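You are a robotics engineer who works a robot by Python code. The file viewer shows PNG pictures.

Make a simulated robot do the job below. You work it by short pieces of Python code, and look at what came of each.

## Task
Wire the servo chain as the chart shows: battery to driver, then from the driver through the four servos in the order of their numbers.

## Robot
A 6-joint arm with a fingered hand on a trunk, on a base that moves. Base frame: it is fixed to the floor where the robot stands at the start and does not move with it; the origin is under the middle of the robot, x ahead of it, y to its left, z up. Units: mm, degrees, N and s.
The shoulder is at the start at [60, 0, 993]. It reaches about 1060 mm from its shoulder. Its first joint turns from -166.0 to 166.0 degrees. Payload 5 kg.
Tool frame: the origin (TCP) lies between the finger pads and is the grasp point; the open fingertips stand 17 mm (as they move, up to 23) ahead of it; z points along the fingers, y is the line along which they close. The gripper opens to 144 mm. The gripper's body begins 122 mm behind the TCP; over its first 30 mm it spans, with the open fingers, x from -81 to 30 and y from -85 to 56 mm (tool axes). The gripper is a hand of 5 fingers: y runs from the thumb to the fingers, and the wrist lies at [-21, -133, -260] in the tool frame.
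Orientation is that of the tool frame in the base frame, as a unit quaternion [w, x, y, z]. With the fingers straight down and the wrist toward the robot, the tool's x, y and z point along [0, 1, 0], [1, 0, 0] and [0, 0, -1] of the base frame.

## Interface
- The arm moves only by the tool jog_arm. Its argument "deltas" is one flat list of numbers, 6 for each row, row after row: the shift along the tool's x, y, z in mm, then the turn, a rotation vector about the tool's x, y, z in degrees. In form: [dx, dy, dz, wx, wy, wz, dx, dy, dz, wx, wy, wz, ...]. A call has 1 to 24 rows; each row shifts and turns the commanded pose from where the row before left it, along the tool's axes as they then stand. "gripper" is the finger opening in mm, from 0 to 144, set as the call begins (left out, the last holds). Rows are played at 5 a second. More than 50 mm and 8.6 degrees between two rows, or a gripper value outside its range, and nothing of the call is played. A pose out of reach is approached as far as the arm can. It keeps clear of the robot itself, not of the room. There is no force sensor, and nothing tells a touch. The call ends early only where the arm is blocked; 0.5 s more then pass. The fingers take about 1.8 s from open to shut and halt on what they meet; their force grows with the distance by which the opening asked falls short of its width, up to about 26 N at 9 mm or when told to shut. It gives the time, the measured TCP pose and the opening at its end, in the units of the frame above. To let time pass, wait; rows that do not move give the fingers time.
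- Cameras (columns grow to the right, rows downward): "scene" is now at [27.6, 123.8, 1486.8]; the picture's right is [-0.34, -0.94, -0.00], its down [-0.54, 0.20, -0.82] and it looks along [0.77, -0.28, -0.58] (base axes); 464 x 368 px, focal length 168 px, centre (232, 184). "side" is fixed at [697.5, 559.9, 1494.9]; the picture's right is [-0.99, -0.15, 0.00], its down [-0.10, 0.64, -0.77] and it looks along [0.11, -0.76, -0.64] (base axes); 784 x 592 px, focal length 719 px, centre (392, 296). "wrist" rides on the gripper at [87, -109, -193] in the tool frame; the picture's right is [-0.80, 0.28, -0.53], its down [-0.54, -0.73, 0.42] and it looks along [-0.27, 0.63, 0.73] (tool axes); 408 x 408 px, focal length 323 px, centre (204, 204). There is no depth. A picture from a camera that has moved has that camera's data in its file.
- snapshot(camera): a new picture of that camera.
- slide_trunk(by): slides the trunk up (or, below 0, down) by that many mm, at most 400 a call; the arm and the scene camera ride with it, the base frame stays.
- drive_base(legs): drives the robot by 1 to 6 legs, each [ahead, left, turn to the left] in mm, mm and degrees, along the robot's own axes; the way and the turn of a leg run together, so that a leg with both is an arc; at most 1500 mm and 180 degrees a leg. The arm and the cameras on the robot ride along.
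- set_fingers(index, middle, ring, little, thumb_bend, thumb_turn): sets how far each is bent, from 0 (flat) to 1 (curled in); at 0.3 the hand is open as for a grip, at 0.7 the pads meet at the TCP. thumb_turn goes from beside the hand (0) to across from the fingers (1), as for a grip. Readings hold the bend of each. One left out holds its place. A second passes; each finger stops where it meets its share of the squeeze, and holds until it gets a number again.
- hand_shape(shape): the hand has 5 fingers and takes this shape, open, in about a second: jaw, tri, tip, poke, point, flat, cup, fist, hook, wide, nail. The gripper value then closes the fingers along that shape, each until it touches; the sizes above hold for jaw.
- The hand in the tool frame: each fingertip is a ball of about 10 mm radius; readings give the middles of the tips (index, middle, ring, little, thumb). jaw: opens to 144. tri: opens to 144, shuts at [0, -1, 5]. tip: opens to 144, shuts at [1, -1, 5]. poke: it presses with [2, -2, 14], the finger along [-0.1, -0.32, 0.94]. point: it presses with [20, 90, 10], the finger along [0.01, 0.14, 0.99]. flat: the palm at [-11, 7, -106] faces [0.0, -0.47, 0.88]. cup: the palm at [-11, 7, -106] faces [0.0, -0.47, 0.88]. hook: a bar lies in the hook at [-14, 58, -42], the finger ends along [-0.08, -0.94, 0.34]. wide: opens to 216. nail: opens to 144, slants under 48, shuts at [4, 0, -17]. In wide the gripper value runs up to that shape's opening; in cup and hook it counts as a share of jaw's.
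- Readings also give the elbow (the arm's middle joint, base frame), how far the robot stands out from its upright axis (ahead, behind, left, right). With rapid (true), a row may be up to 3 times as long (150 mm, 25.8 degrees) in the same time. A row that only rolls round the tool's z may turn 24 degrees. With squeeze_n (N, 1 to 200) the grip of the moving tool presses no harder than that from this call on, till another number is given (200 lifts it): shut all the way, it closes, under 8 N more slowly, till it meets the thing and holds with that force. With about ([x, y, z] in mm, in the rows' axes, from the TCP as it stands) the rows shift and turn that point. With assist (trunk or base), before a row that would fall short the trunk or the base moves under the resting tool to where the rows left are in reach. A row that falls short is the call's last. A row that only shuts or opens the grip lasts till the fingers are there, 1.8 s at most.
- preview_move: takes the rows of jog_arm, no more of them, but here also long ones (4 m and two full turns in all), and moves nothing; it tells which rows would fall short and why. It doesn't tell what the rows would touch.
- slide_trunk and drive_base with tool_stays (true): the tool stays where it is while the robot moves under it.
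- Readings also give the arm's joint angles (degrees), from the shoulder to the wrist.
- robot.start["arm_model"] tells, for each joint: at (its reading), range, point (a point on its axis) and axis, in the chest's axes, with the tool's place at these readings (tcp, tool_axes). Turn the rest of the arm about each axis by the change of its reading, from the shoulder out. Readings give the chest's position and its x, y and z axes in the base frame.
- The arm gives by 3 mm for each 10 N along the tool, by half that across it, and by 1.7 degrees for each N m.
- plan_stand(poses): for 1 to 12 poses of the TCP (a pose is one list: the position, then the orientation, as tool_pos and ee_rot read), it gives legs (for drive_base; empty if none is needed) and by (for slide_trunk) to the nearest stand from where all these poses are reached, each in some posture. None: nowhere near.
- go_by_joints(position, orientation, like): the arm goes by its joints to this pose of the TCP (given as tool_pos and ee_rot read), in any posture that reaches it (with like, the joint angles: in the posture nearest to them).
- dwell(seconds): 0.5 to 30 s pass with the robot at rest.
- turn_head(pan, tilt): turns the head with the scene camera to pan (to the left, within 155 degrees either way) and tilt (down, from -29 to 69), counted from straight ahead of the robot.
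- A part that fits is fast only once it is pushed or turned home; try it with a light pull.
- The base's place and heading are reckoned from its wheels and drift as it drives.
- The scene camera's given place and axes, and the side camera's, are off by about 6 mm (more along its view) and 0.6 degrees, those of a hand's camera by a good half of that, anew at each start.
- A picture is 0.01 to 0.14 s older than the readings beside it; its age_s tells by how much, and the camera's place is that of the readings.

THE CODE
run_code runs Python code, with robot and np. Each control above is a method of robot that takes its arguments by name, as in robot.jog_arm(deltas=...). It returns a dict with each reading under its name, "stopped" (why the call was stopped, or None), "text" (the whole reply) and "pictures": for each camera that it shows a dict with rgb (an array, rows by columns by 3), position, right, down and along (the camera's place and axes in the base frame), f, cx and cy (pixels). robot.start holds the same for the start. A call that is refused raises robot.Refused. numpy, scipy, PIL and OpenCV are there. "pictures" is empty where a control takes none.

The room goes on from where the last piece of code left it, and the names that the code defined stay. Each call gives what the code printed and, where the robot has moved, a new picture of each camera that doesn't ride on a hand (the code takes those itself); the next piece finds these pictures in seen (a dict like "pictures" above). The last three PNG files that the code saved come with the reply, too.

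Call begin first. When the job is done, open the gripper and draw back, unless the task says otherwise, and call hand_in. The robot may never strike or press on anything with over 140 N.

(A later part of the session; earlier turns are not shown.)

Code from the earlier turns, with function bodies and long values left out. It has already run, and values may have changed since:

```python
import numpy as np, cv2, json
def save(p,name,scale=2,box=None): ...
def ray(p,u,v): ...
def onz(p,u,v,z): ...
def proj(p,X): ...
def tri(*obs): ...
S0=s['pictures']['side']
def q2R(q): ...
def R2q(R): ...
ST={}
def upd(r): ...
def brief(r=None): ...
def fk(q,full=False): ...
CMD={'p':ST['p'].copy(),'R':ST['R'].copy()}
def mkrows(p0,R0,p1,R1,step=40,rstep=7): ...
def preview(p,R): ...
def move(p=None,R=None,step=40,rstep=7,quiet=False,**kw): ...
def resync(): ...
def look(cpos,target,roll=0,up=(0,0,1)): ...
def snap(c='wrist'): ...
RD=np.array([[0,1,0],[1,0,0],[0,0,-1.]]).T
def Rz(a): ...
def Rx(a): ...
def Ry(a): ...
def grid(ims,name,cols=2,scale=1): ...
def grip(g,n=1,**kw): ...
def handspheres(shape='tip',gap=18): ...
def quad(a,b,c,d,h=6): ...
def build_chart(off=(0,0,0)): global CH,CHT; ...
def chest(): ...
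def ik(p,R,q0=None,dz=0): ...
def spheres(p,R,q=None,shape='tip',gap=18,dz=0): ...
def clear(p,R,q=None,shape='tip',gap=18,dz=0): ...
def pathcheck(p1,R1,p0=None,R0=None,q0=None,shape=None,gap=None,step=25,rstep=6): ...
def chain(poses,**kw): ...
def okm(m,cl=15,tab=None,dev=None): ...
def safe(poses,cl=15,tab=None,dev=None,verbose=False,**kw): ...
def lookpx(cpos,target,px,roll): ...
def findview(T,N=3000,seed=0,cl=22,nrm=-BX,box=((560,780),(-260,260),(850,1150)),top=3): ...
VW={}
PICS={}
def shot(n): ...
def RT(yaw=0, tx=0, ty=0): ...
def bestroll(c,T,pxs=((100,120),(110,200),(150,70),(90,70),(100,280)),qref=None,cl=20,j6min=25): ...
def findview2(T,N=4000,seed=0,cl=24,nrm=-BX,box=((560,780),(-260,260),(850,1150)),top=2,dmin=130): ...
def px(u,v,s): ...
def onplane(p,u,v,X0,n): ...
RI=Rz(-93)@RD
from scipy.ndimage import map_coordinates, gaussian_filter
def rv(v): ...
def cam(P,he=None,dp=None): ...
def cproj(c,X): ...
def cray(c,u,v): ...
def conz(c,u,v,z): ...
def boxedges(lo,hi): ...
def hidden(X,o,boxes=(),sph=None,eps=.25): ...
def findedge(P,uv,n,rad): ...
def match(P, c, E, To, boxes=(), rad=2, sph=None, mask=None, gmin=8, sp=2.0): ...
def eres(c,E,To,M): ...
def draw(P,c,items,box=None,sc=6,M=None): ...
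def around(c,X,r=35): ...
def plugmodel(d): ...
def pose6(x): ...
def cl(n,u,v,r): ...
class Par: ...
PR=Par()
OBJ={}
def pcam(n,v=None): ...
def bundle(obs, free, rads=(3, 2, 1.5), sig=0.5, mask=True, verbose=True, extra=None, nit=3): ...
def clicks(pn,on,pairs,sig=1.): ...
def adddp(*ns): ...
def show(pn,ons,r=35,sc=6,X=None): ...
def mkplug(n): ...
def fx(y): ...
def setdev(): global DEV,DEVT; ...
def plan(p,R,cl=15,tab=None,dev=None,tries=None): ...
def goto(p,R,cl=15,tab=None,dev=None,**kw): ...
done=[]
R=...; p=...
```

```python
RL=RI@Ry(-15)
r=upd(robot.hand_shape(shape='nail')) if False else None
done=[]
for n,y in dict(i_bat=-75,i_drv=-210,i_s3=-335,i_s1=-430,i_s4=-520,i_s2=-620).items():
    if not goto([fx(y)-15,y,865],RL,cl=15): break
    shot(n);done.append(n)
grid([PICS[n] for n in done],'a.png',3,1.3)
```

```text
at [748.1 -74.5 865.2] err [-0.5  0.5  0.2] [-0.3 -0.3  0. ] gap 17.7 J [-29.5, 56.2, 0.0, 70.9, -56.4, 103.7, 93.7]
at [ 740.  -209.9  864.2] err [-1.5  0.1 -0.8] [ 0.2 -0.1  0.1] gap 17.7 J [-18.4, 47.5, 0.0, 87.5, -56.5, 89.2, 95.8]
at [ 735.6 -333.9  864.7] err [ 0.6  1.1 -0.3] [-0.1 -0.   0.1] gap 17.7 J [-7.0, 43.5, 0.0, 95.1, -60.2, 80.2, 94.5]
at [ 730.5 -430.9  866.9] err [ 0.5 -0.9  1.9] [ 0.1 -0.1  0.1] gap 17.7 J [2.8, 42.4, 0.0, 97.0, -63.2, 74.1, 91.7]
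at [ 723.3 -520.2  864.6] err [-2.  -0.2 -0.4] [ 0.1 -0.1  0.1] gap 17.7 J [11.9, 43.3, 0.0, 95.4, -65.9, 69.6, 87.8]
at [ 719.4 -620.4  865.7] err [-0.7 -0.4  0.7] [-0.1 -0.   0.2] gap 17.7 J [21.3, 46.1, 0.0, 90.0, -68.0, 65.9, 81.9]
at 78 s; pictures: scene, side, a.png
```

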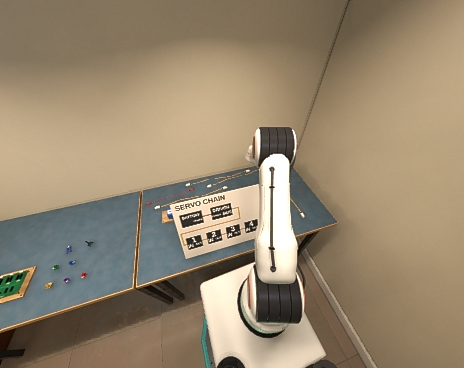

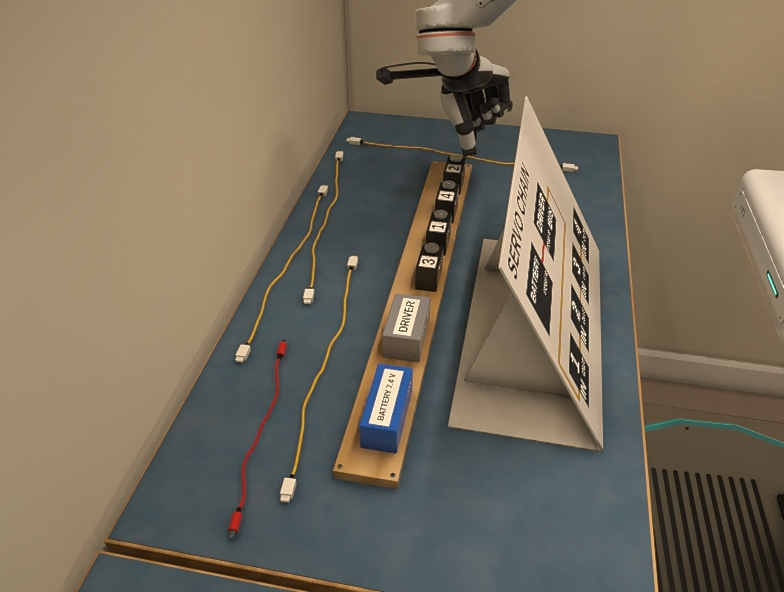

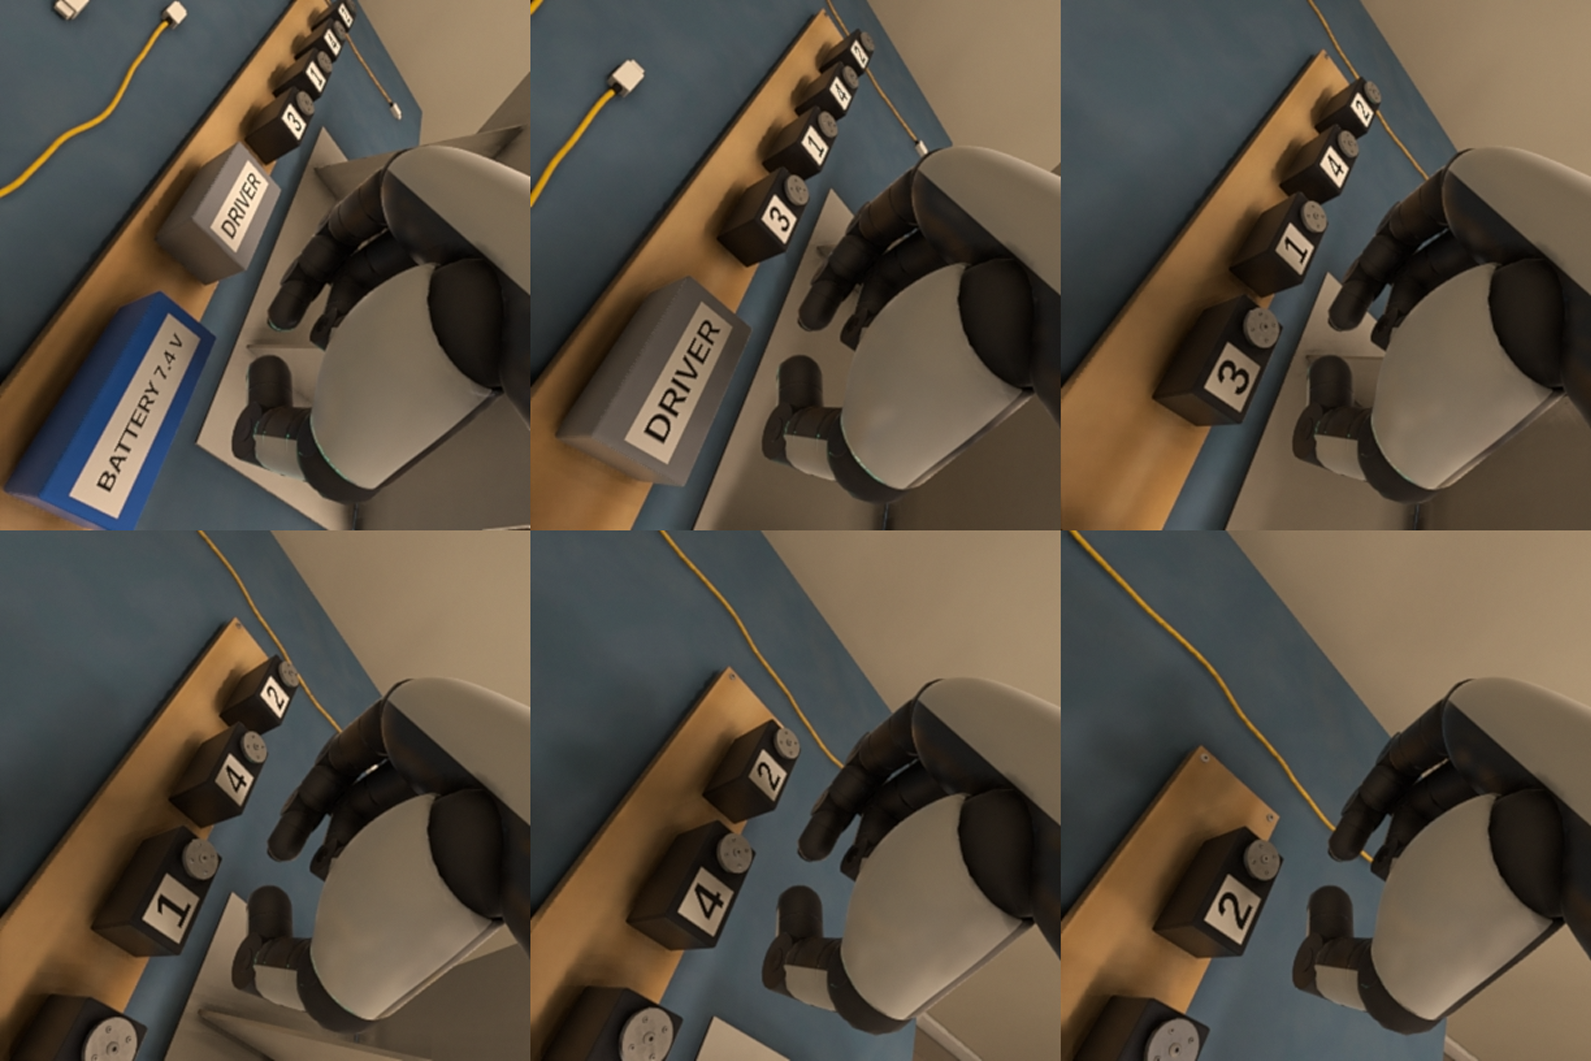

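```python
def rect(x0,x1,y0,y1,z):
    P=[np.array(a,float) for a in ((x0,y0,z),(x1,y0,z),(x1,y1,z),(x0,y1,z))];return [(P[i],P[(i+1)%4]) for i in range(4)]
PR.add('board',[736,-602,838,-3,0,0],[10,10,10,2,.15,.15])
PR.add('sy',[285,190,95],5)
PR.add('slab',[17,12,12.5,13.5],3)   # label centre x,y, half sizes
PR.add('sbody',[34,30,44],3)
PR.add('drv',[426,0,24,11.5,36],5)     # label centre y, dz, centre x, half x, half y
PR.add('bat',[576,0,22,10,48],5)
PR.add('dbody',[48,45,0],4);PR.add('bbody',[44,58,0],4)
def bT(v): return pose6(v['board'])
def sy(v,n): return dict(s3=v['sy'][0],s1=v['sy'][1],s4=v['sy'][2],s2=0)[n]
def devboxes(v):
    D,hw,H=v['sbody'];B=[]
    for n in ('s3','s1','s4','s2'):
        y=sy(v,n);B+=[((0,y-hw,-H),(D,y+hw,0)),((D/2-13,y-30,0),(D/2+13,y-4,5.5))]
    for a,b in (('drv','dbody'),('bat','bbody')):
        B.append(((v[b][2],v[a][0]-v[b][1],-H),(v[b][2]+v[b][0],v[a][0]+v[b][1],v[a][1])))
    return B
for n in ('s3','s1','s4','s2'):
    def f(v,n=n):
        cx,cy,hx,hy=v['slab'];y=sy(v,n)+cy
        return rect(cx-hx,cx+hx,y-hy,y+hy,0),bT(v),devboxes(v)
    OBJ[n]=(['board','sy','slab'],f)
for n in ('drv','bat'):
    def f(v,n=n):
        y,dz,cx,hx,hy=v[n];return rect(cx-hx,cx+hx,y-hy,y+hy,dz),bT(v),devboxes(v)
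    OBJ[n]=(['board',n],f)
# clicked label corners (front-left, back-left, back-right, front-right)
def lab(pn,on,pts,sc,o=(0,0)):
    U=(np.array(pts,float)-o+.5)/sc
    def f():
        E,To,_=OBJ[on][1](PR.v);X=np.array([E[3][0],E[2][0],E[1][0],E[0][0]]);ok=~np.isnan(U[:,0])
        return ((cproj(pcam(pn),X@To[0].T+To[1])-U)[ok]).ravel()/1.
    return (f,['he','dp_'+pn]+OBJ[on][0],False)
nn=(np.nan,np.nan)
ex=[lab('s4a','s4',[(370,143),(517,151),(468,313),(338,326)],2.5),lab('s4a','s2',[(281,623),(384,590),(360,666),(267,703)],2.5),
lab('s1a','s1',[(1099,122),(1221,156),(1161,299),(1047,286)],2.5,(650,0)),lab('s1a','s4',[(946,577),(1045,566),(1011,642),(920,662)],2.5,(650,0)),
lab('s3a','s3',[(429,781),(577,820),(516,990),(380,976)],2.5,(0,750)),lab('s3a','s1',[(294,1298),(404,1282),(374,1361),(273,1385)],2.5,(0,750)),
lab('drvb','drv',[(402,199),(492,240),(339,512),(247,503)],2.3),lab('batb','bat',[nn,(1313,41),(1087,434),(994,416)],2.3,(690,0)),
lab('s2a','s2',[(146,101),nn,(421,166),(315,334)],3),
lab('i_bat','bat',[(116,519),(69,494),(174,315),(198,332)],1.3),lab('i_drv','drv',[(672,470),(625,438),(701,302),(733,324)],1.3,(530.4,0)),
lab('i_s3','s3',[(1242,409),(1204,388),(1227,343),(1260,362)],1.3,(1060.8,0)),lab('i_s1','s1',[(179,940),(142,920),(165,875),(199,894)],1.3,(0,530.4)),
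lab('i_s4','s4',[(715,932),(678,912),(700,868),(732,887)],1.3,(530.4,530.4)),lab('i_s2','s2',[(1242,940),(1204,918),(1227,875),(1260,893)],1.3,(1060.8,530.4))]
CAL=['s4a','s1a','s3a','drva','drvb','batb','s2a','s2c','bata','batc','i_bat','i_drv','i_s3','i_s1','i_s4','i_s2','h0','h1','h2','h3']
dps=adddp(*CAL)
PR.add('drv',[426,0,24,11.5,36],8);PR.add('bat',[576,0,22,10,48],8)
PR.s['slab'][:2]=.01
_=bundle([],['he','board','sy','slab','drv','bat']+dps,rads=(0,0),extra=ex)
obs=[(pn,on) for pn in CAL for on in ('s3','s1','s4','s2','drv','bat') if pn not in ('bata','batc') and np.linalg.norm(pcam(pn)[0]-(bT(PR.v)[0]@OBJ[on][1](PR.v)[0][0][0]+bT(PR.v)[1]))<(560 if pn[0]=='h' else 400)]
obs+=[(n,'y4B') for n in ('pc','pd','pe')]
FREEALL=['he','board','sy','slab','drv','bat','y4B','plugd']+dps+adddp('pc','pd','pe')
_=bundle(obs,FREEALL,rads=(3,2,1.5),verbose=2)
```

```text
n 116 med|r| 0.28
he [2.07, -2.04, -0.01, -0.08, 0.19, 0.08] +- [1.08, 1.51, 2.36, 0.23, 0.2, 0.19]
board [735.22, -600.44, 841.29, -3.3, -0.02, -0.01] +- [0.47, 1.43, 2.3, 0.13, 0.14, 0.11]
sy [284.84, 189.8, 94.94] +- [0.62, 0.55, 0.46]
slab [17.0, 12.0, 12.02, 13.18] +- [0.01, 0.01, 0.11, 0.09]
drv [427.18, 2.07, 25.05, 12.27, 37.64] +- [0.71, 1.06, 0.83, 0.23, 0.31]
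bat [575.85, 0.98, 23.55, 11.51, 45.96] +- [0.66, 1.21, 1.08, 0.25, 0.34]
n 3216 med|r| 0.08
he [2.79, -1.19, 2.34, 0.21, 0.12, -0.16] +- [0.39, 0.36, 0.49, 0.06, 0.06, 0.06]
board [735.4, -601.78, 839.21, -3.29, 0.1, -0.14] +- [0.23, 0.34, 0.49, 0.04, 0.08, 0.05]
sy [284.95, 189.86, 94.83] +- [0.29, 0.23, 0.15]
slab [17.0, 12.0, 12.39, 13.34] +- [0.01, 0.01, 0.02, 0.02]
drv [425.99, 0.05, 25.96, 12.19, 38.16] +- [0.33, 0.17, 0.12, 0.03, 0.06]
bat [576.27, -0.06, 22.99, 12.37, 46.03] +- [0.38, 0.26, 0.18, 0.04, 0.09]
y4B [522.61, -720.78, 781.14, 173.56, -0.27, 0.05] +- [0.81, 0.97, 1.93, 0.29, 0.39, 0.43]
plugd [22.05, 14.31, 8.67, 7.07, 10.53, 3.96] +- [0.25, 0.17, 0.2, 0.15, 0.17, 0.24]
dp_s4a [-0.9, 0.19, 0.79, 0.29, -0.07, 0.17] +- [0.26, 0.25, 0.24, 0.09, 0.11, 0.08]
dp_s1a [0.16, -0.34, 1.14, 0.1, 0.02, 0.17] +- [0.23, 0.23, 0.22, 0.07, 0.12, 0.06]
dp_s3a [0.45, 1.0, 0.14, 0.09, -0.1, 0.08] +- [0.21, 0.23, 0.21, 0.06, 0.12, 0.06]
dp_drva [0.78, -0.37, 0.47, 0.05, 0.02, 0.03] +- [0.23, 0.26, 0.24, 0.07, 0.12, 0.07]
dp_drvb [-0.62, 0.66, 0.47, -0.1, 0.01, -0.1] +- [0.24, 0.25, 0.25, 0.08, 0.12, 0.07]
dp_batb [-0.46, 0.91, -0.94, 0.2, -0.07, 0.04] +- [0.28, 0.28, 0.27, 0.08, 0.12, 0.07]
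dp_s2a [-0.58, -0.8, 0.53, 0.08, 0.01, 0.11] +- [0.34, 0.3, 0.33, 0.12, 0.12, 0.1]
dp_s2c [0.0, 0.0, 0.0, 0.0, 0.0, 0.0] +- [0.5, 0.5, 0.5, 0.15, 0.15, 0.15]
dp_bata [0.0, 0.0, 0.0, 0.0, 0.0, 0.0] +- [0.5, 0.5, 0.5, 0.15, 0.15, 0.15]
dp_batc [0.0, 0.0, 0.0, 0.0, 0.0, 0.0] +- [0.5, 0.5, 0.5, 0.15, 0.15, 0.15]
dp_i_bat [0.19, 0.06, -0.28, 0.07, 0.04, -0.08] +- [0.33, 0.31, 0.31, 0.1, 0.14, 0.08]
dp_i_drv [0.97, -0.99, -0.31, 0.11, -0.01, -0.11] +- [0.27, 0.25, 0.29, 0.09, 0.14, 0.08]
dp_i_s3 [-0.31, -0.76, 0.27, 0.05, -0.01, -0.1] +- [0.26, 0.26, 0.31, 0.09, 0.14, 0.07]
dp_i_s1 [-0.39, 0.2, -0.71, 0.25, 0.03, -0.06] +- [0.26, 0.25, 0.31, 0.09, 0.14, 0.07]
dp_i_s4 [-0.62, -0.07, -0.51, 0.23, 0.04, -0.04] +- [0.28, 0.26, 0.32, 0.12, 0.14, 0.09]
dp_i_s2 [1.21, 0.34, -0.25, -0.03, 0.02, -0.03] +- [0.32, 0.29, 0.38, 0.15, 0.15, 0.14]
dp_h0 [0.13, 0.21, -0.11, 0.07, 0.0, 0.07] +- [0.44, 0.44, 0.47, 0.09, 0.1, 0.08]
dp_h1 [0.05, -0.07, -0.46, -0.05, 0.09, -0.06] +- [0.43, 0.44, 0.45, 0.1, 0.1, 0.07]
dp_h2 [-0.15, -0.06, -0.08, -0.04, 0.1, 0.04] +- [0.43, 0.44, 0.43, 0.09, 0.09, 0.07]
dp_h3 [0.08, -0.08, -0.16, -0.06, -0.01, -0.01] +- [0.43, 0.44, 0.48, 0.1, 0.1, 0.11]
dp_pc [0.07, 0.91, 0.01, 0.05, -0.01, 0.16] +- [0.39, 0.39, 0.46, 0.15, 0.14, 0.13]
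dp_pd [-0.11, -0.92, 0.3, -0.06, -0.02, -0.01] +- [0.42, 0.35, 0.47, 0.15, 0.15, 0.14]
dp_pe [0.05, 0.01, -0.3, 0.0, 0.01, 0.02] +- [0.36, 0.36, 0.43, 0.15, 0.15, 0.14]
at 78 s; pictures: none, as the robot has not moved
```

```python
_findedge=findedge
RIDGE={'on':False}
def findedge(P,uv,n,rad):
    if not RIDGE['on']: return _findedge(P,uv,n,rad)
    if 'F' not in P: P['F']=P['rgb'].astype(np.float32)
    ts=np.arange(-rad-2,rad+2.01,.25);tan=np.c_[-n[:,1],n[:,0]];prof=0
    for s_ in (-.7,0,.7):
        pts=uv[:,None]+n[:,None]*ts[None,:,None]+s_*tan[:,None]-.5
        prof=prof+cv2.remap(P['F'][...,0].copy(),pts[...,0].astype(np.float32),pts[...,1].astype(np.float32),cv2.INTER_CUBIC,borderMode=cv2.BORDER_REPLICATE)/3
    g=2*prof[:,6:-6]-prof[:,12:]-prof[:,:-12];tt=ts[6:-6];g=gaussian_filter(g,(0,1.))
    k=np.clip(np.argmax(g*np.exp(-(tt/rad)**2),1),1,len(tt)-2);i=np.arange(len(k))
    a,b,c=g[i,k-1],g[i,k],g[i,k+1];off=np.clip(.5*(a-c)/np.minimum(a-2*b+c,-1e-6),-1,1)*.25
    return uv+n*(tt[k]+off)[:,None],b
_match=match
def match(P,c,E,To,boxes=(),rad=2,**kw):
    RIDGE['on']=isinstance(E,RE)
    try: return _match(P,c,E,To,boxes,rad,**kw)
    finally: RIDGE['on']=False
class RE(list): pass
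def frect(x,y,z,hy,hz):
    P=[np.array(a,float) for a in ((x,y-hy,z-hz),(x,y+hy,z-hz),(x,y+hy,z+hz),(x,y-hy,z+hz))];return [(P[i],P[(i+1)%4]) for i in range(4)]
def fcirc(x,y,z,r,n=8):
    r=r/np.cos(np.pi/n)**.66;P=[np.array((x,y+r*np.cos(a),z+r*np.sin(a))) for a in np.arange(n)*2*np.pi/n];return [(P[i],P[(i+1)%n]) for i in range(n)]
def rectify(pn,y0,y1,z0=-46,z1=4,x=0,s_=8):
    R,t=bT(PR.v);yy,zz=np.meshgrid(np.arange(y1,y0,-1/s_),np.arange(z1,z0,-1/s_))
    X=np.stack([np.full_like(yy,x),yy,zz],-1)@R.T+t;uv=(cproj(pcam(pn),X)-.5).astype(np.float32)
    im=cv2.remap(PICS[pn]['rgb'],uv[...,0],uv[...,1],cv2.INTER_CUBIC)
    im=np.clip(im.astype(float)*1.6,0,255).astype(np.uint8)
    for y in np.arange(np.ceil(y0/10)*10,y1,10):
        for z_ in (-40,-30,-20,-10,0): cv2.circle(im,(int((y1-y)*s_),int((z1-z_)*s_)),2,(0,255,0),-1)
    cv2.putText(im,f'{pn} y1={y1}',(5,20),0,.6,(255,255,0),2)
    return im
grid([rectify('s2a',-35,35,s_=6),rectify('s2c',-35,35,s_=6),rectify('s4a',-35,35,s_=6),rectify('s4a',60,130,s_=6),rectify('s1a',155,225,s_=6),rectify('s3a',250,320,s_=6),rectify('drva',380,450,s_=6),rectify('drvb',390,460,s_=6),rectify('bata',390,460,s_=6),rectify('batb',510,580,s_=6),rectify('bata',510,580,s_=6),rectify('batc',510,580,s_=6)],'a.png',3)
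```

```text
at 78 s; pictures: a.png
```

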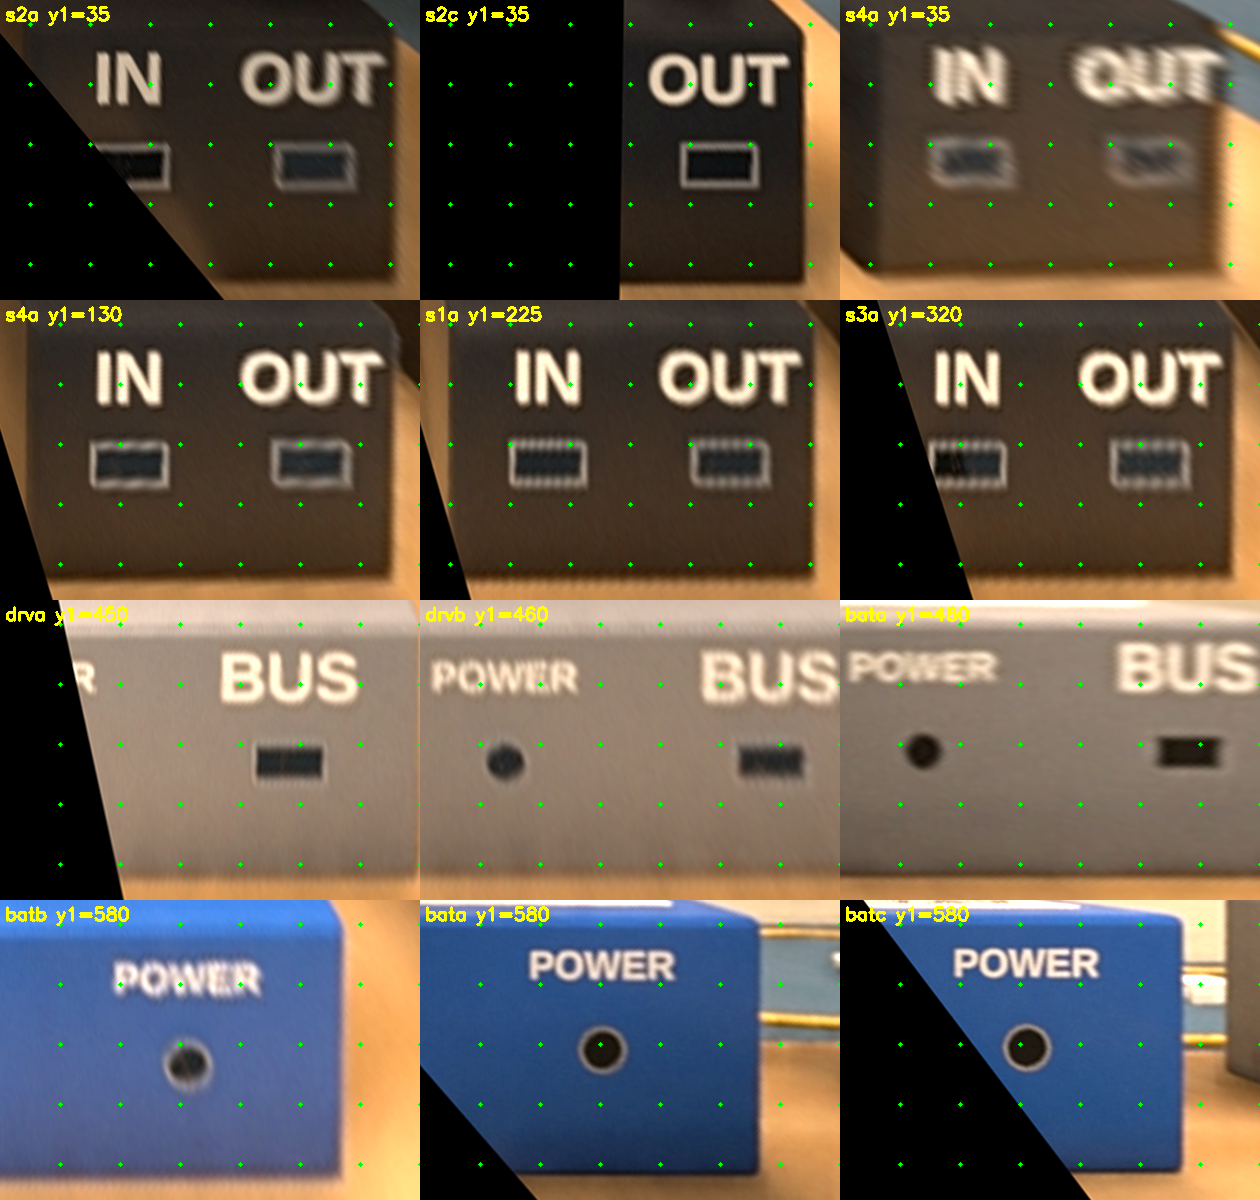

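```python
PR.add('sock',[-0.5,-22,-1.4,15,6,3.3],2)
PR.add('dsock',[401.6,445.8,549.4,5.4,2.7,3.1,3.6],2)  # bus y, power y, battery y, bus hy,hz, hole r, rim r
PR.add('sbody',[34,30,44],3);PR.v['sbody'][:]=[33,29,41]
for n in ('s3','s1','s4','s2'):
    def f(v,n=n):
        x,z_,yc,hs,hy,hz=v['sock'];y=sy(v,n)+yc
        return RE(frect(x,y+hs,z_,hy,hz)+frect(x,y-hs,z_,hy,hz)),bT(v),[]
    OBJ[n+'k']=(['board','sy','sock'],f)
def f(v):
    x,z_=v['sock'][:2];d=v['dsock'];return frect(x,d[0],z_,d[3],d[4])+fcirc(x,d[1],z_,d[5],6),bT(v),[]
OBJ['drvk']=(['board','sock','dsock'],f)
def f(v):
    x,z_=v['sock'][:2];d=v['dsock'];return RE(fcirc(x,d[2],z_,d[6],6)),bT(v),[]
OBJ['batk']=(['board','sock','dsock'],f)
# click the socket centres from the rectified pictures (x=0 plane)
def rc(pn,y,z_):
    R,t=bT(PR.v);return cproj(pcam(pn),R@[0,y,z_]+t)
def sockX(v,n):
    x,z_,yc,hs=v['sock'][:4];d=v['dsock']
    y={'bus':d[0],'dpow':d[1],'bpow':d[2]}.get(n)
    if y is None: y=sy(v,n[:2])+yc+(hs if n[2:]=='in' else -hs)
    R,t=bT(v);return R@[x,y,z_]+t
def ck(pn,n,y1,u,v):
    U=rc(pn,y1-(u%420)/6,4-(v%300)/6)
    return (lambda:(cproj(pcam(pn),sockX(PR.v,n))-U)/.25,['he','dp_'+pn,'board','sy','sock','dsock'],False)
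exs=[ck('s2a','s2out',35,314.5,166.5),ck('s2c','s2out',35,719.5,165),ck('s4a','s2in',35,971,161),ck('s4a','s2out',35,1151,160),
ck('s4a','s4in',130,129.5,464),ck('s4a','s4out',130,311,463.5),ck('s1a','s1in',225,548.5,463),ck('s1a','s1out',225,730,463),ck('s3a','s3out',320,1151,463),
ck('drva','bus',450,289.5,763),ck('drvb','dpow',460,505.5,763),ck('drvb','bus',460,771,762),ck('bata','dpow',460,923.5,751),ck('bata','bus',460,1189.5,752),
ck('batb','bpow',580,188,1064),ck('bata','bpow',580,602,1050),ck('batc','bpow',580,1027,1047)]
FREEALL+=['sock','dsock']
for n in FREEALL:
    if n.startswith('dp_'): PR.s[n]=np.array([.6,.6,.6,.15,.15,.15])
_=bundle(obs,FREEALL,rads=(1.5,),extra=exs,verbose=False)
obs2=obs+[('s2a','s2k'),('s2c','s2k'),('s4a','s4k'),('s1a','s1k'),('s3a','s3k'),('drva','drvk'),('drvb','drvk'),('bata','drvk'),('batc','drvk'),('bata','batk'),('batc','batk'),('batb','batk')]
_=bundle(obs2,FREEALL,rads=(1.5,1.2),extra=exs)
for n in ('s2c','bata','batc'): print(n,PR.v['dp_'+n])
grid([show('s2c',['s2k'],30,6,sockX(PR.v,'s2out')),show('s4a',['s4k','s4'],45,4,sockX(PR.v,'s4in')),show('bata',['drvk'],30,6,sockX(PR.v,'dpow')),show('batc',['drvk'],30,6,sockX(PR.v,'dpow')),show('bata',['batk'],30,6,sockX(PR.v,'bpow')),show('batb',['batk','bat'],45,4,sockX(PR.v,'bpow'))],'a.png',3)
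```

```text
n 3743 med|r| 0.08
he [2.41, -1.42, 2.05, 0.24, 0.08, -0.13] +- [0.36, 0.34, 0.42, 0.05, 0.05, 0.06]
board [735.38, -601.32, 839.58, -3.3, 0.08, -0.07] +- [0.25, 0.32, 0.44, 0.04, 0.08, 0.04]
sy [284.8, 189.79, 94.84] +- [0.28, 0.22, 0.14]
slab [17.0, 12.0, 12.36, 13.32] +- [0.01, 0.01, 0.02, 0.02]
drv [425.77, -0.11, 25.98, 12.18, 38.19] +- [0.33, 0.16, 0.11, 0.03, 0.05]
bat [576.01, -0.21, 23.07, 12.34, 45.95] +- [0.37, 0.24, 0.15, 0.03, 0.09]
y4B [522.46, -720.78, 781.24, 173.54, -0.26, 0.1] +- [0.9, 1.09, 2.17, 0.29, 0.4, 0.43]
plugd [22.08, 14.32, 8.71, 7.08, 10.53, 3.98] +- [0.28, 0.18, 0.2, 0.15, 0.18, 0.24]
sock [-0.54, -22.06, -0.92, 15.04, 5.96, 3.13] +- [0.08, 0.15, 0.09, 0.04, 0.04, 0.03]
dsock [401.79, 445.83, 548.97, 5.33, 2.43, 2.89, 3.59] +- [0.33, 0.34, 0.37, 0.11, 0.07, 0.11, 0.04]
s2c [-0.2 -1.1  0.6  0.1 -0.  -0. ]
bata [ 0.  -0.5 -0.4 -0.1 -0.   0.1]
batc [-0.   0.1 -0.9 -0.   0.   0. ]
at 78 s; pictures: a.png
```

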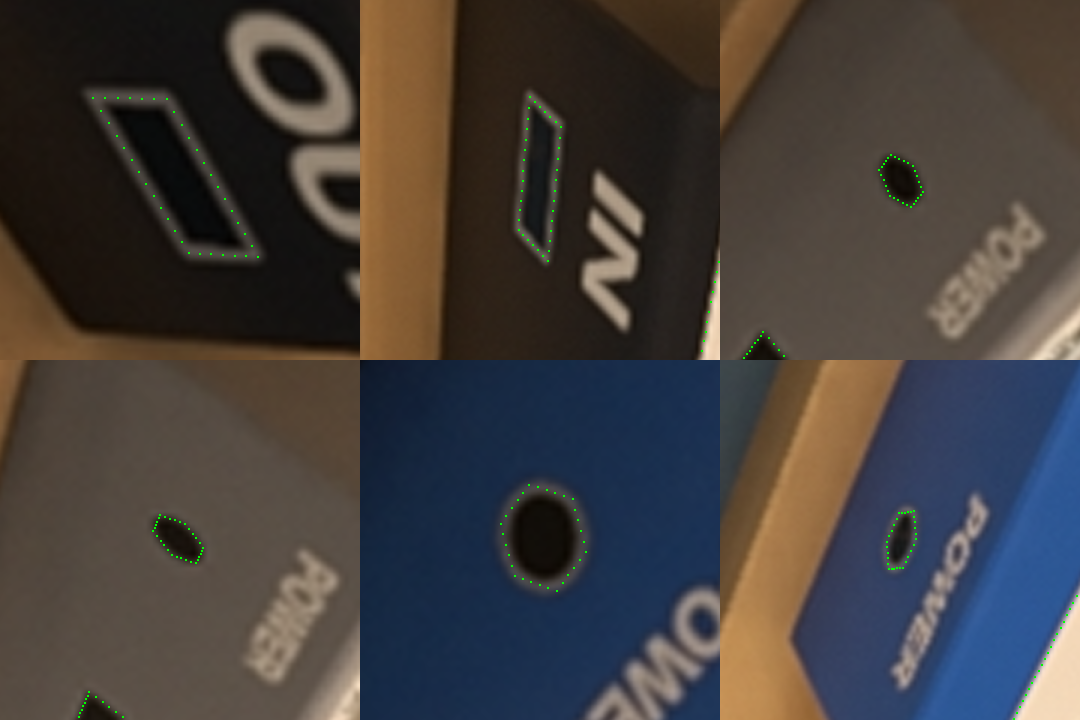

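```python
PICS['S0']=S0;PR.add('dp_S0',[0,-5,0,0,0,0],[10,10,10,.8,.8,.8])
def ctr(on,uv):
    def f():
        E,To,_=OBJ[on][1](PR.v);X=np.mean([e[0] for e in E],0);return (cproj(pcam('S0'),To[0]@X+To[1])-uv)/.7
    return (f,['dp_S0'],False)
exS=[ctr('bat',(330+279/5,270+637/5)),ctr('drv',(330+383/5,270+235/5)),ctr('s3',(390+229/6,140+729/6)),ctr('s1',(390+288/6,140+521/6)),ctr('s4',(390+338/6,140+335/6)),ctr('s2',(390+382/6,140+171/6))]
_=bundle([],['dp_S0'],rads=(0,),extra=exS,verbose=2)
_=bundle([('S0',o) for o in ('bat','drv','s3','s1','s4','s2','y4B')],['dp_S0'],rads=(1.5,1.2),verbose=2)
CS=pcam('S0')
print('y4B check',conz(CS,569.5,167.5,781),PR.v['y4B'])
for n,a,b in [('redA',(200+192/5,320+962/5),(200+165/5,320+1052/5)),('redB',(200+403/5,320+170/5),(200+416/5,320+110/5))]:
    A_,B_=conz(CS,*a,783),conz(CS,*b,783);print(n,A_,B_,np.degrees(np.arctan2(*(B_-A_)[1::-1])))
for n,uv in dict(y1A=(288,488),y1B=(352,262),y2A=(242,353),y2B=(323,190),y3A=(308,296),y3B=(339,156),y4A=(354,141),tabNL=(106,541),tabFL=(349,111)).items(): print(n,conz(CS,*uv,781))
def RG(phi,lean=15): return Rz(phi-90)@RD@Ry(-lean)
for p,R in [((940,135,790),RG(95)),((961,-147,790),RG(85,0))]:
    q,e=ik(p,R,[-30,60,0,50,-20,60,0]);print(q,e,clear(np.array(p),R,q,'tip',25))
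```

```text
n 12 med|r| 0.09
dp_S0 [0.93, -1.86, -0.64, -0.16, -0.06, -0.28] +- [6.93, 2.89, 8.41, 0.3, 0.59, 0.14]
n 230 med|r| 0.09
dp_S0 [-7.49, 3.49, 2.94, -0.11, -0.85, -0.34] +- [1.41, 0.66, 3.53, 0.13, 0.15, 0.03]
y4B check [ 532.9 -723.   781. ] [ 522.5 -720.8  781.2  173.5   -0.3    0.1]
redA [942.2 120.6 783. ] [941.2 143.8 783. ] 92.64582012448552
redB [ 961.7 -137.6  783. ] [ 964.5 -162.2  783. ] -83.67595567757293
y1A [894.7  79.4 781. ]
y1B [ 901.6 -366.1  781. ]
y2A [1017.9 -134.4  781. ]
y2B [ 998.4 -582.2  781. ]
y3A [ 953.6 -270.9  781. ]
y3B [ 994.4 -715.3  781. ]
y4A [ 975.8 -782.3  781. ]
tabNL [1078.3  174.4  781. ]
tabFL [1013.3 -921.9  781. ]
[-37.2  77.6   0.   41.5 -59.3  50.5  43.2] 6.290446696008618e-10 {'chart': 75, 'dev': 136, 'table': -1, 'wall': 62, 'rwall': 767}
[-10.8  57.3   0.   81.6 -64.6  12.2  70.6] 3.6659569088987344e-09 {'chart': 59, 'dev': 70, 'table': -1, 'wall': 23, 'rwall': 614}
at 78 s; pictures: none, as the robot has not moved
```

```python
goto([800,-300,1000],RL,cl=15)
r=upd(robot.hand_shape(shape='tip'));grip(34)
if goto([930,115,850],RG(93),cl=15): shot('r1')
if goto([935,100,830],RG(70,5),cl=15): shot('r2')
X=np.array([941.5,133,783])
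grid([draw(PICS[n],pcam(n),[],around(pcam(n),X,50),6) for n in ('r1','r2')],'a.png',2)
print([around(pcam(n),X,50) for n in ('r1','r2')])
```

```text
at [ 799.2 -300.5  999.6] err [-0.8 -0.5 -0.4] [-0.1 -0.   0.1] gap 17.7 J [-9.2, 40.8, 0.0, 77.5, -65.7, 103.1, 74.7]
at [930.3 115.  848. ] err [ 0.3  0.  -2. ] [-0.4 -0.  -0.1] gap 35.0 J [-36.7, 66.6, 0.0, 53.7, -60.7, 51.1, 45.7]
at [935.5 100.7 829.7] err [ 0.5  0.7 -0.3] [0.2 0.1 0.1] gap 35.0 J [-35.3, 69.9, 0.0, 49.4, -59.5, 58.4, 63.7]
[(np.int64(89), np.int64(210), np.int64(189), np.int64(310)), (np.int64(87), np.int64(220), np.int64(187), np.int64(320))]
at 89 s; pictures: scene, side, a.png
```

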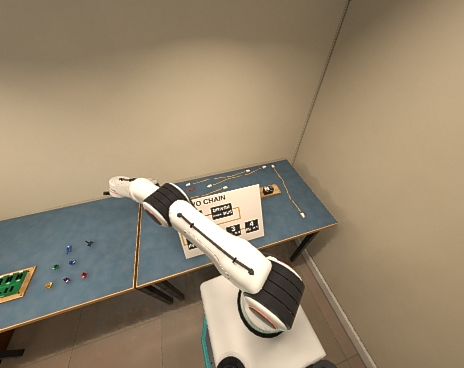

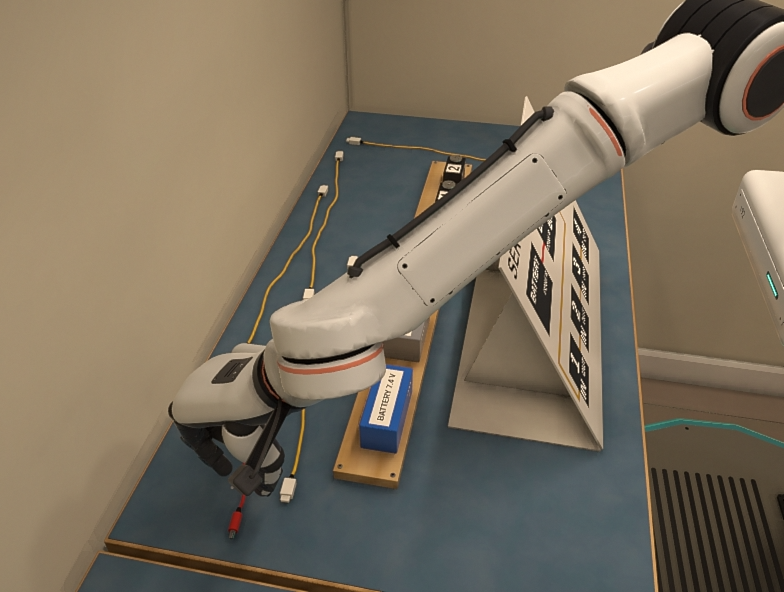

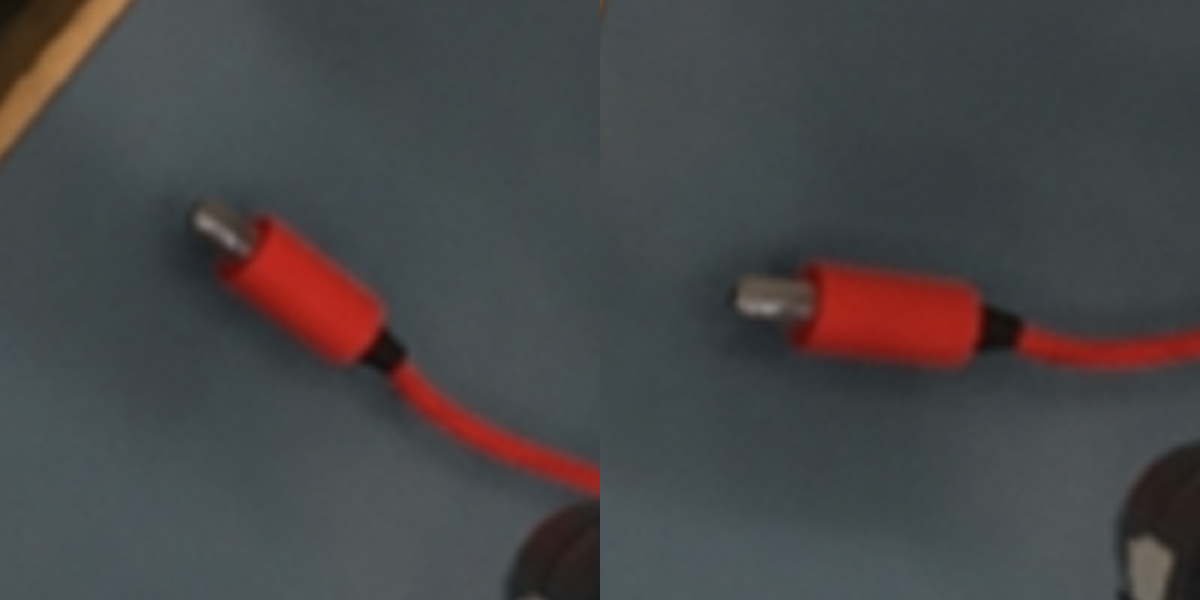

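```python
def hidden(X,o,boxes=(),sph=None,eps=.25):
    d=o-X;h=np.zeros(len(X),bool)
    for b_ in boxes:
        with np.errstate(divide='ignore',invalid='ignore'):
            if len(b_)==3:
                x0,x1,r=b_;r=r-eps;A=(d[:,1:]**2).sum(1);B=(d[:,1:]*X[:,1:]).sum(1);C=(X[:,1:]**2).sum(1)-r*r;D=np.sqrt(B*B-A*C)
                t1=(x0+eps-X[:,0])/d[:,0];t2=(x1-eps-X[:,0])/d[:,0]
                a=np.maximum((-B-D)/A,np.minimum(t1,t2));b=np.minimum((-B+D)/A,np.maximum(t1,t2))
            else:
                lo,hi=b_;t1=(np.array(lo)+eps-X)/d;t2=(np.array(hi)-eps-X)/d
                a=np.minimum(t1,t2).max(1);b=np.maximum(t1,t2).min(1)
            h|=(a<b)&(b>0)&(a<1)
    if sph is not None:
        L=np.linalg.norm(d,axis=1,keepdims=True);dn=d/L
        for s_ in sph:
            w_=s_[:3]-X;t=np.clip((w_*dn).sum(1),0,L[:,0]);h|=np.linalg.norm(w_-dn*t[:,None],axis=1)<s_[3]
    return h
def _match(P,c,E,To,boxes=(),rad=2,sph=None,mask=None,gmin=8,sp=2.):
    R,t=To;ol=R.T@(c[0]-t);out=[];h,w_=P['rgb'].shape[:2]
    for k,(A,B) in enumerate(E):
        if ((np.array([A,B])@R.T+t-c[0])@c[1][:,2]).min()<20: continue
        ab=cproj(c,np.array([A,B])@R.T+t);L=np.linalg.norm(ab[1]-ab[0])
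        if np.linalg.norm(B-A)<.5: fr=np.array([.5])
        elif L<4: continue
        else: fr=np.linspace(1.8/L,1-1.8/L,min(40,max(2,int(L/sp))))
        X=A+(B-A)*fr[:,None];Xw=X@R.T+t;uv=cproj(c,Xw)
        ok=(uv[:,0]>3)&(uv[:,1]>3)&(uv[:,0]<w_-3)&(uv[:,1]<h-3)&~hidden(X,ol,boxes)
        if sph is not None: ok&=~hidden(Xw,c[0],(),sph)
        if mask is not None: ok&=mask[np.clip(uv[:,1].astype(int),0,h-1),np.clip(uv[:,0].astype(int),0,w_-1)]==0
        if not ok.any(): continue
        d=(ab[1]-ab[0])/L;n=np.tile([-d[1],d[0]],(ok.sum(),1))
        out.append(np.c_[np.full(ok.sum(),k),fr[ok],uv[ok],n])
    if not out: return np.zeros((0,7))
    M=np.vstack(out);tg,g=findedge(P,M[:,2:4],M[:,4:6],rad);M[:,2:4]=tg
    return np.c_[M,np.minimum(1,g/30)][g>gmin]
def ring(x,r,n):
    a=np.arange(n)*2*np.pi/n;P=np.c_[np.full(n,x),r*np.cos(a),r*np.sin(a)];T_=np.c_[np.zeros(n),-np.sin(a),np.cos(a)]*.1
    return list(zip(P-T_,P+T_))
def barrel(d,ol):
    L,D,l,dd=d;E=[];a0=np.arctan2(ol[2],ol[1]);rho=np.hypot(ol[1],ol[2])
    for x0,x1,r in ((-L,0,D/2),(0,l,dd/2)):
        for sg in (1,-1):
            a=a0+sg*np.arccos(r/rho);E.append((np.array([x0,r*np.cos(a),r*np.sin(a)]),np.array([x1,r*np.cos(a),r*np.sin(a)])))
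    E+=ring(-L,D/2,20)+ring(0,D/2,20)+ring(l,dd/2,10)
    return E,[(-L,0,D/2),(0,l,dd/2),(-L-7,-L,3.2)]
PR.add('redd',[23,11,9.5,5.5],2)
def mkred(n,pn):
    def f(v):
        To=pose6(v[n]);E,bx=barrel(v['redd'],To[0].T@(pcam(pn,v)[0]-To[1]));return E,To,bx
    OBJ[n+'@'+pn]=([n,'redd'],f);return (pn,n+'@'+pn)
PR.add('rA',[941,143,782.5,92.6,0,0],[10,10,1,10,1,.01])
o_=[mkred('rA',n) for n in ('r1','r2','S0')];dps=adddp('r1','r2')
ex=[clicks('r1',o_[0][1],[((9.5,0,0),(89+205/6,210+215/6)),((-30,0,0),(89+397/6,210+367/6))],.5),clicks('r2',o_[1][1],[((9.5,0,0),(87+140/6,220+296/6)),((-30,0,0),(87+420/6,220+332/6))],.5)]
_=bundle([],['rA']+dps,rads=(0,),extra=ex)
_=bundle(o_,['rA','redd']+dps,rads=(2.5,2,1.5),verbose=2)
grid([show(p_,[o],30,8) for p_,o in o_],'a.png',3)
save(PICS['r2'],'b.png',6,(150,190,290,340));print(ST['r']['fingertips'])
```

```text
n 8 med|r| 0.34
rA [940.1, 144.36, 783.09, 93.91, -0.74, 0.0] +- [0.61, 0.61, 0.93, 0.67, 0.78, 0.01]
n 196 med|r| 0.18
rA [940.76, 145.42, 783.72, 92.95, 0.22, 0.0] +- [0.33, 0.5, 0.88, 0.47, 0.84, 0.01]
redd [21.88, 10.5, 7.82, 3.98] +- [0.24, 0.11, 0.23, 0.26]
dp_r1 [-0.61, 0.1, -0.37, 0.0, 0.07, 0.01] +- [0.32, 0.28, 0.41, 0.14, 0.14, 0.15]
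dp_r2 [1.78, -0.53, 0.69, 0.0, -0.14, -0.09] +- [0.23, 0.27, 0.44, 0.15, 0.15, 0.14]
[[0.3, 26.6, 4.9], [-12.5, -5.1, -66.8], [-35.2, -10.1, -77.7], [-52.0, -11.7, -87.4], [0.2, -28.6, 3.8]]
at 89 s; pictures: a.png, b.png
```

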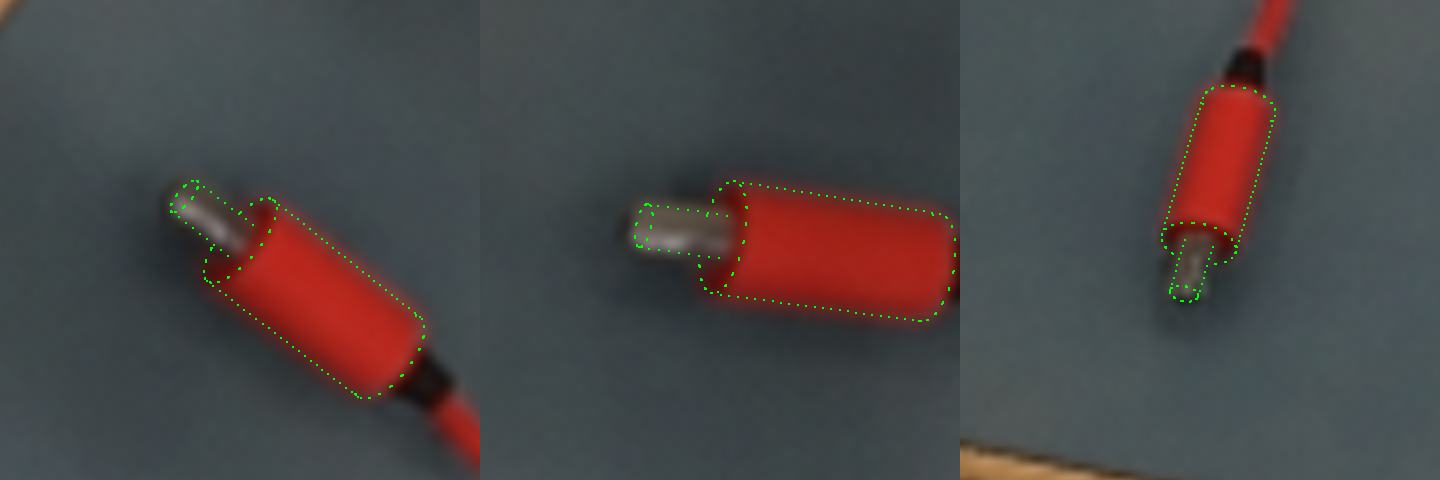

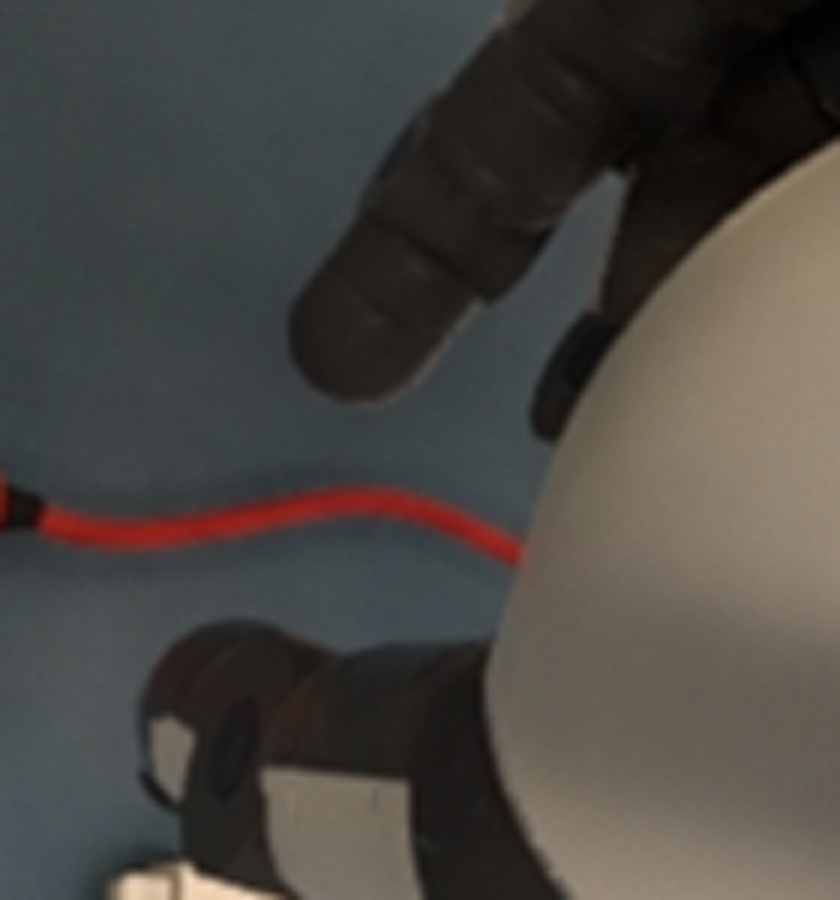

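```python
PR.v['redd'][:]=[22,10.6,9,5.3]
PINCH=np.array([0.7,-0.6,4.4])
def tips(n=None):
    f=np.array(ST['r']['fingertips']);return f[[0,4]]
Rg=RG(93);To=pose6(PR.v['rA']);gp=To[1]+To[0]@[-13,0,0]
def tcp_for(X,z,R): return np.array([X[0],X[1],z])-R@PINCH
grip(26)
move(tcp_for(gp,805,Rg),Rg)
for z_ in (793,790,788,786.5):
    move(tcp_for(gp,z_,Rg),Rg,step=5);P=shot('t%d'%z_);print('  ball z',(ST['p']+ST['R']@PINCH)[2].round(1),tips().tolist())
grid([PICS['t%d'%z_]['rgb'][220:330,140:250] for z_ in (793,790,788,786)],'a.png',4,4)
```

```text
at [942.5 132.2 808.9] err [ 0.5 -0.7 -0.5] [-0.7  0.3 -0.1] gap 24.4 J [-37.3, 76.4, 0.0, 40.7, -59.4, 54.3, 41.7]
at [942.6 134.1 798.1] err [0.6 1.2 0.7] [-0.3 -0.1 -0. ] gap 24.3 J [-37.2, 77.7, 0.0, 39.9, -59.6, 53.5, 42.7]
  ball z 793.7 [[0.5, 23.2, 5.5], [-0.6, -24.9, 3.6]]
at [942.8 134.3 798. ] err [0.8 1.4 3.6] [-0.3 -0.1 -0.3] gap 24.4 J [-37.2, 77.9, 0.0, 39.6, -59.6, 53.6, 42.7]
  ball z 793.6 [[0.1, 21.5, 6.4], [-1.0, -24.9, 3.9]]
at [943.  134.5 797.8] err [1.  1.6 5.4] [-0.3 -0.1 -0.3] gap 25.0 J [-37.2, 78.3, 0.0, 39.0, -59.4, 53.9, 42.3]
  ball z 793.4 [[0.1, 21.5, 6.4], [-1.0, -24.9, 3.9]]
at [944.2 133.1 797.2] err [2.2 0.2 6.3] [-0.2 -0.2 -0.3] gap 29.0 J [-37.2, 78.5, 0.0, 38.7, -59.5, 54.0, 42.3]
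  ball z 792.8 [[-0.1, 21.8, 5.0], [-1.7, -26.3, 3.7]]
at 94 s; pictures: scene, side, a.png
```

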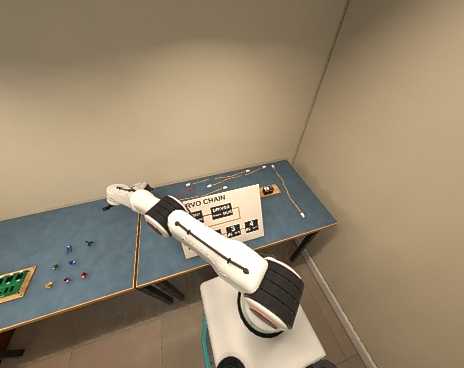

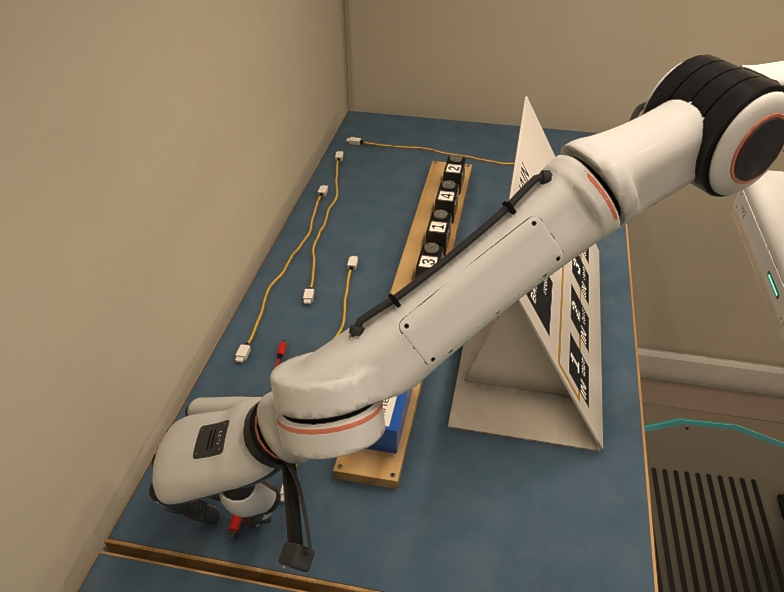

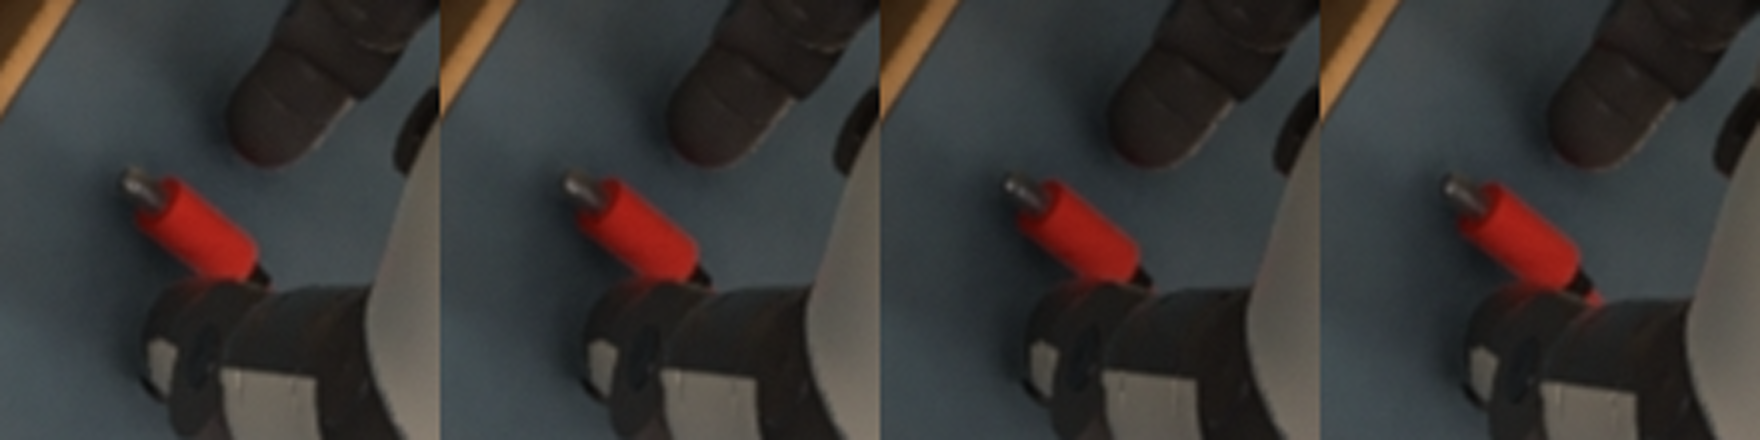

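```python
move(CMD['p']+[0,0,60])
CS=pcam('S0');al=CS[1][:,2];zt=-CS[1][:,0]
for sg in (1,-1):
    xt=sg*al;Rv=np.stack([xt,np.cross(zt,xt),zt],1);pv=CS[0]+al*250
    print(sg,pv,chain([(np.array([850,130,1150.]),CMD['R']),(pv,Rv)])[-1])
```

```text
at [943.2 133.  849.2] err [ 1.2  0.1 -1.7] [-0.2 -0.1 -0.3] gap 25.8 J [-37.2, 71.7, 0.0, 43.7, -58.5, 55.3, 40.0]
1 [ 719.8  373.6 1337.9] ({'chart': 242, 'dev': 326, 'table': 367, 'wall': 159, 'rwall': 709, 'jump': 9, 'err': np.float64(0.0), 'j6': 39}, array([-65.2,  24. ,   0. ,  75.8, -66.1,  39.3, -78.2]))
-1 [ 719.8  373.6 1337.9] ({'chart': 245, 'dev': 329, 'table': 369, 'wall': 162, 'rwall': 696, 'jump': 10, 'err': np.float64(0.0), 'j6': 61}, array([ -71. ,   56.7,    0. ,   55.4, -159.6,  123. ,  114.3]))
at 95 s; pictures: scene, side
```

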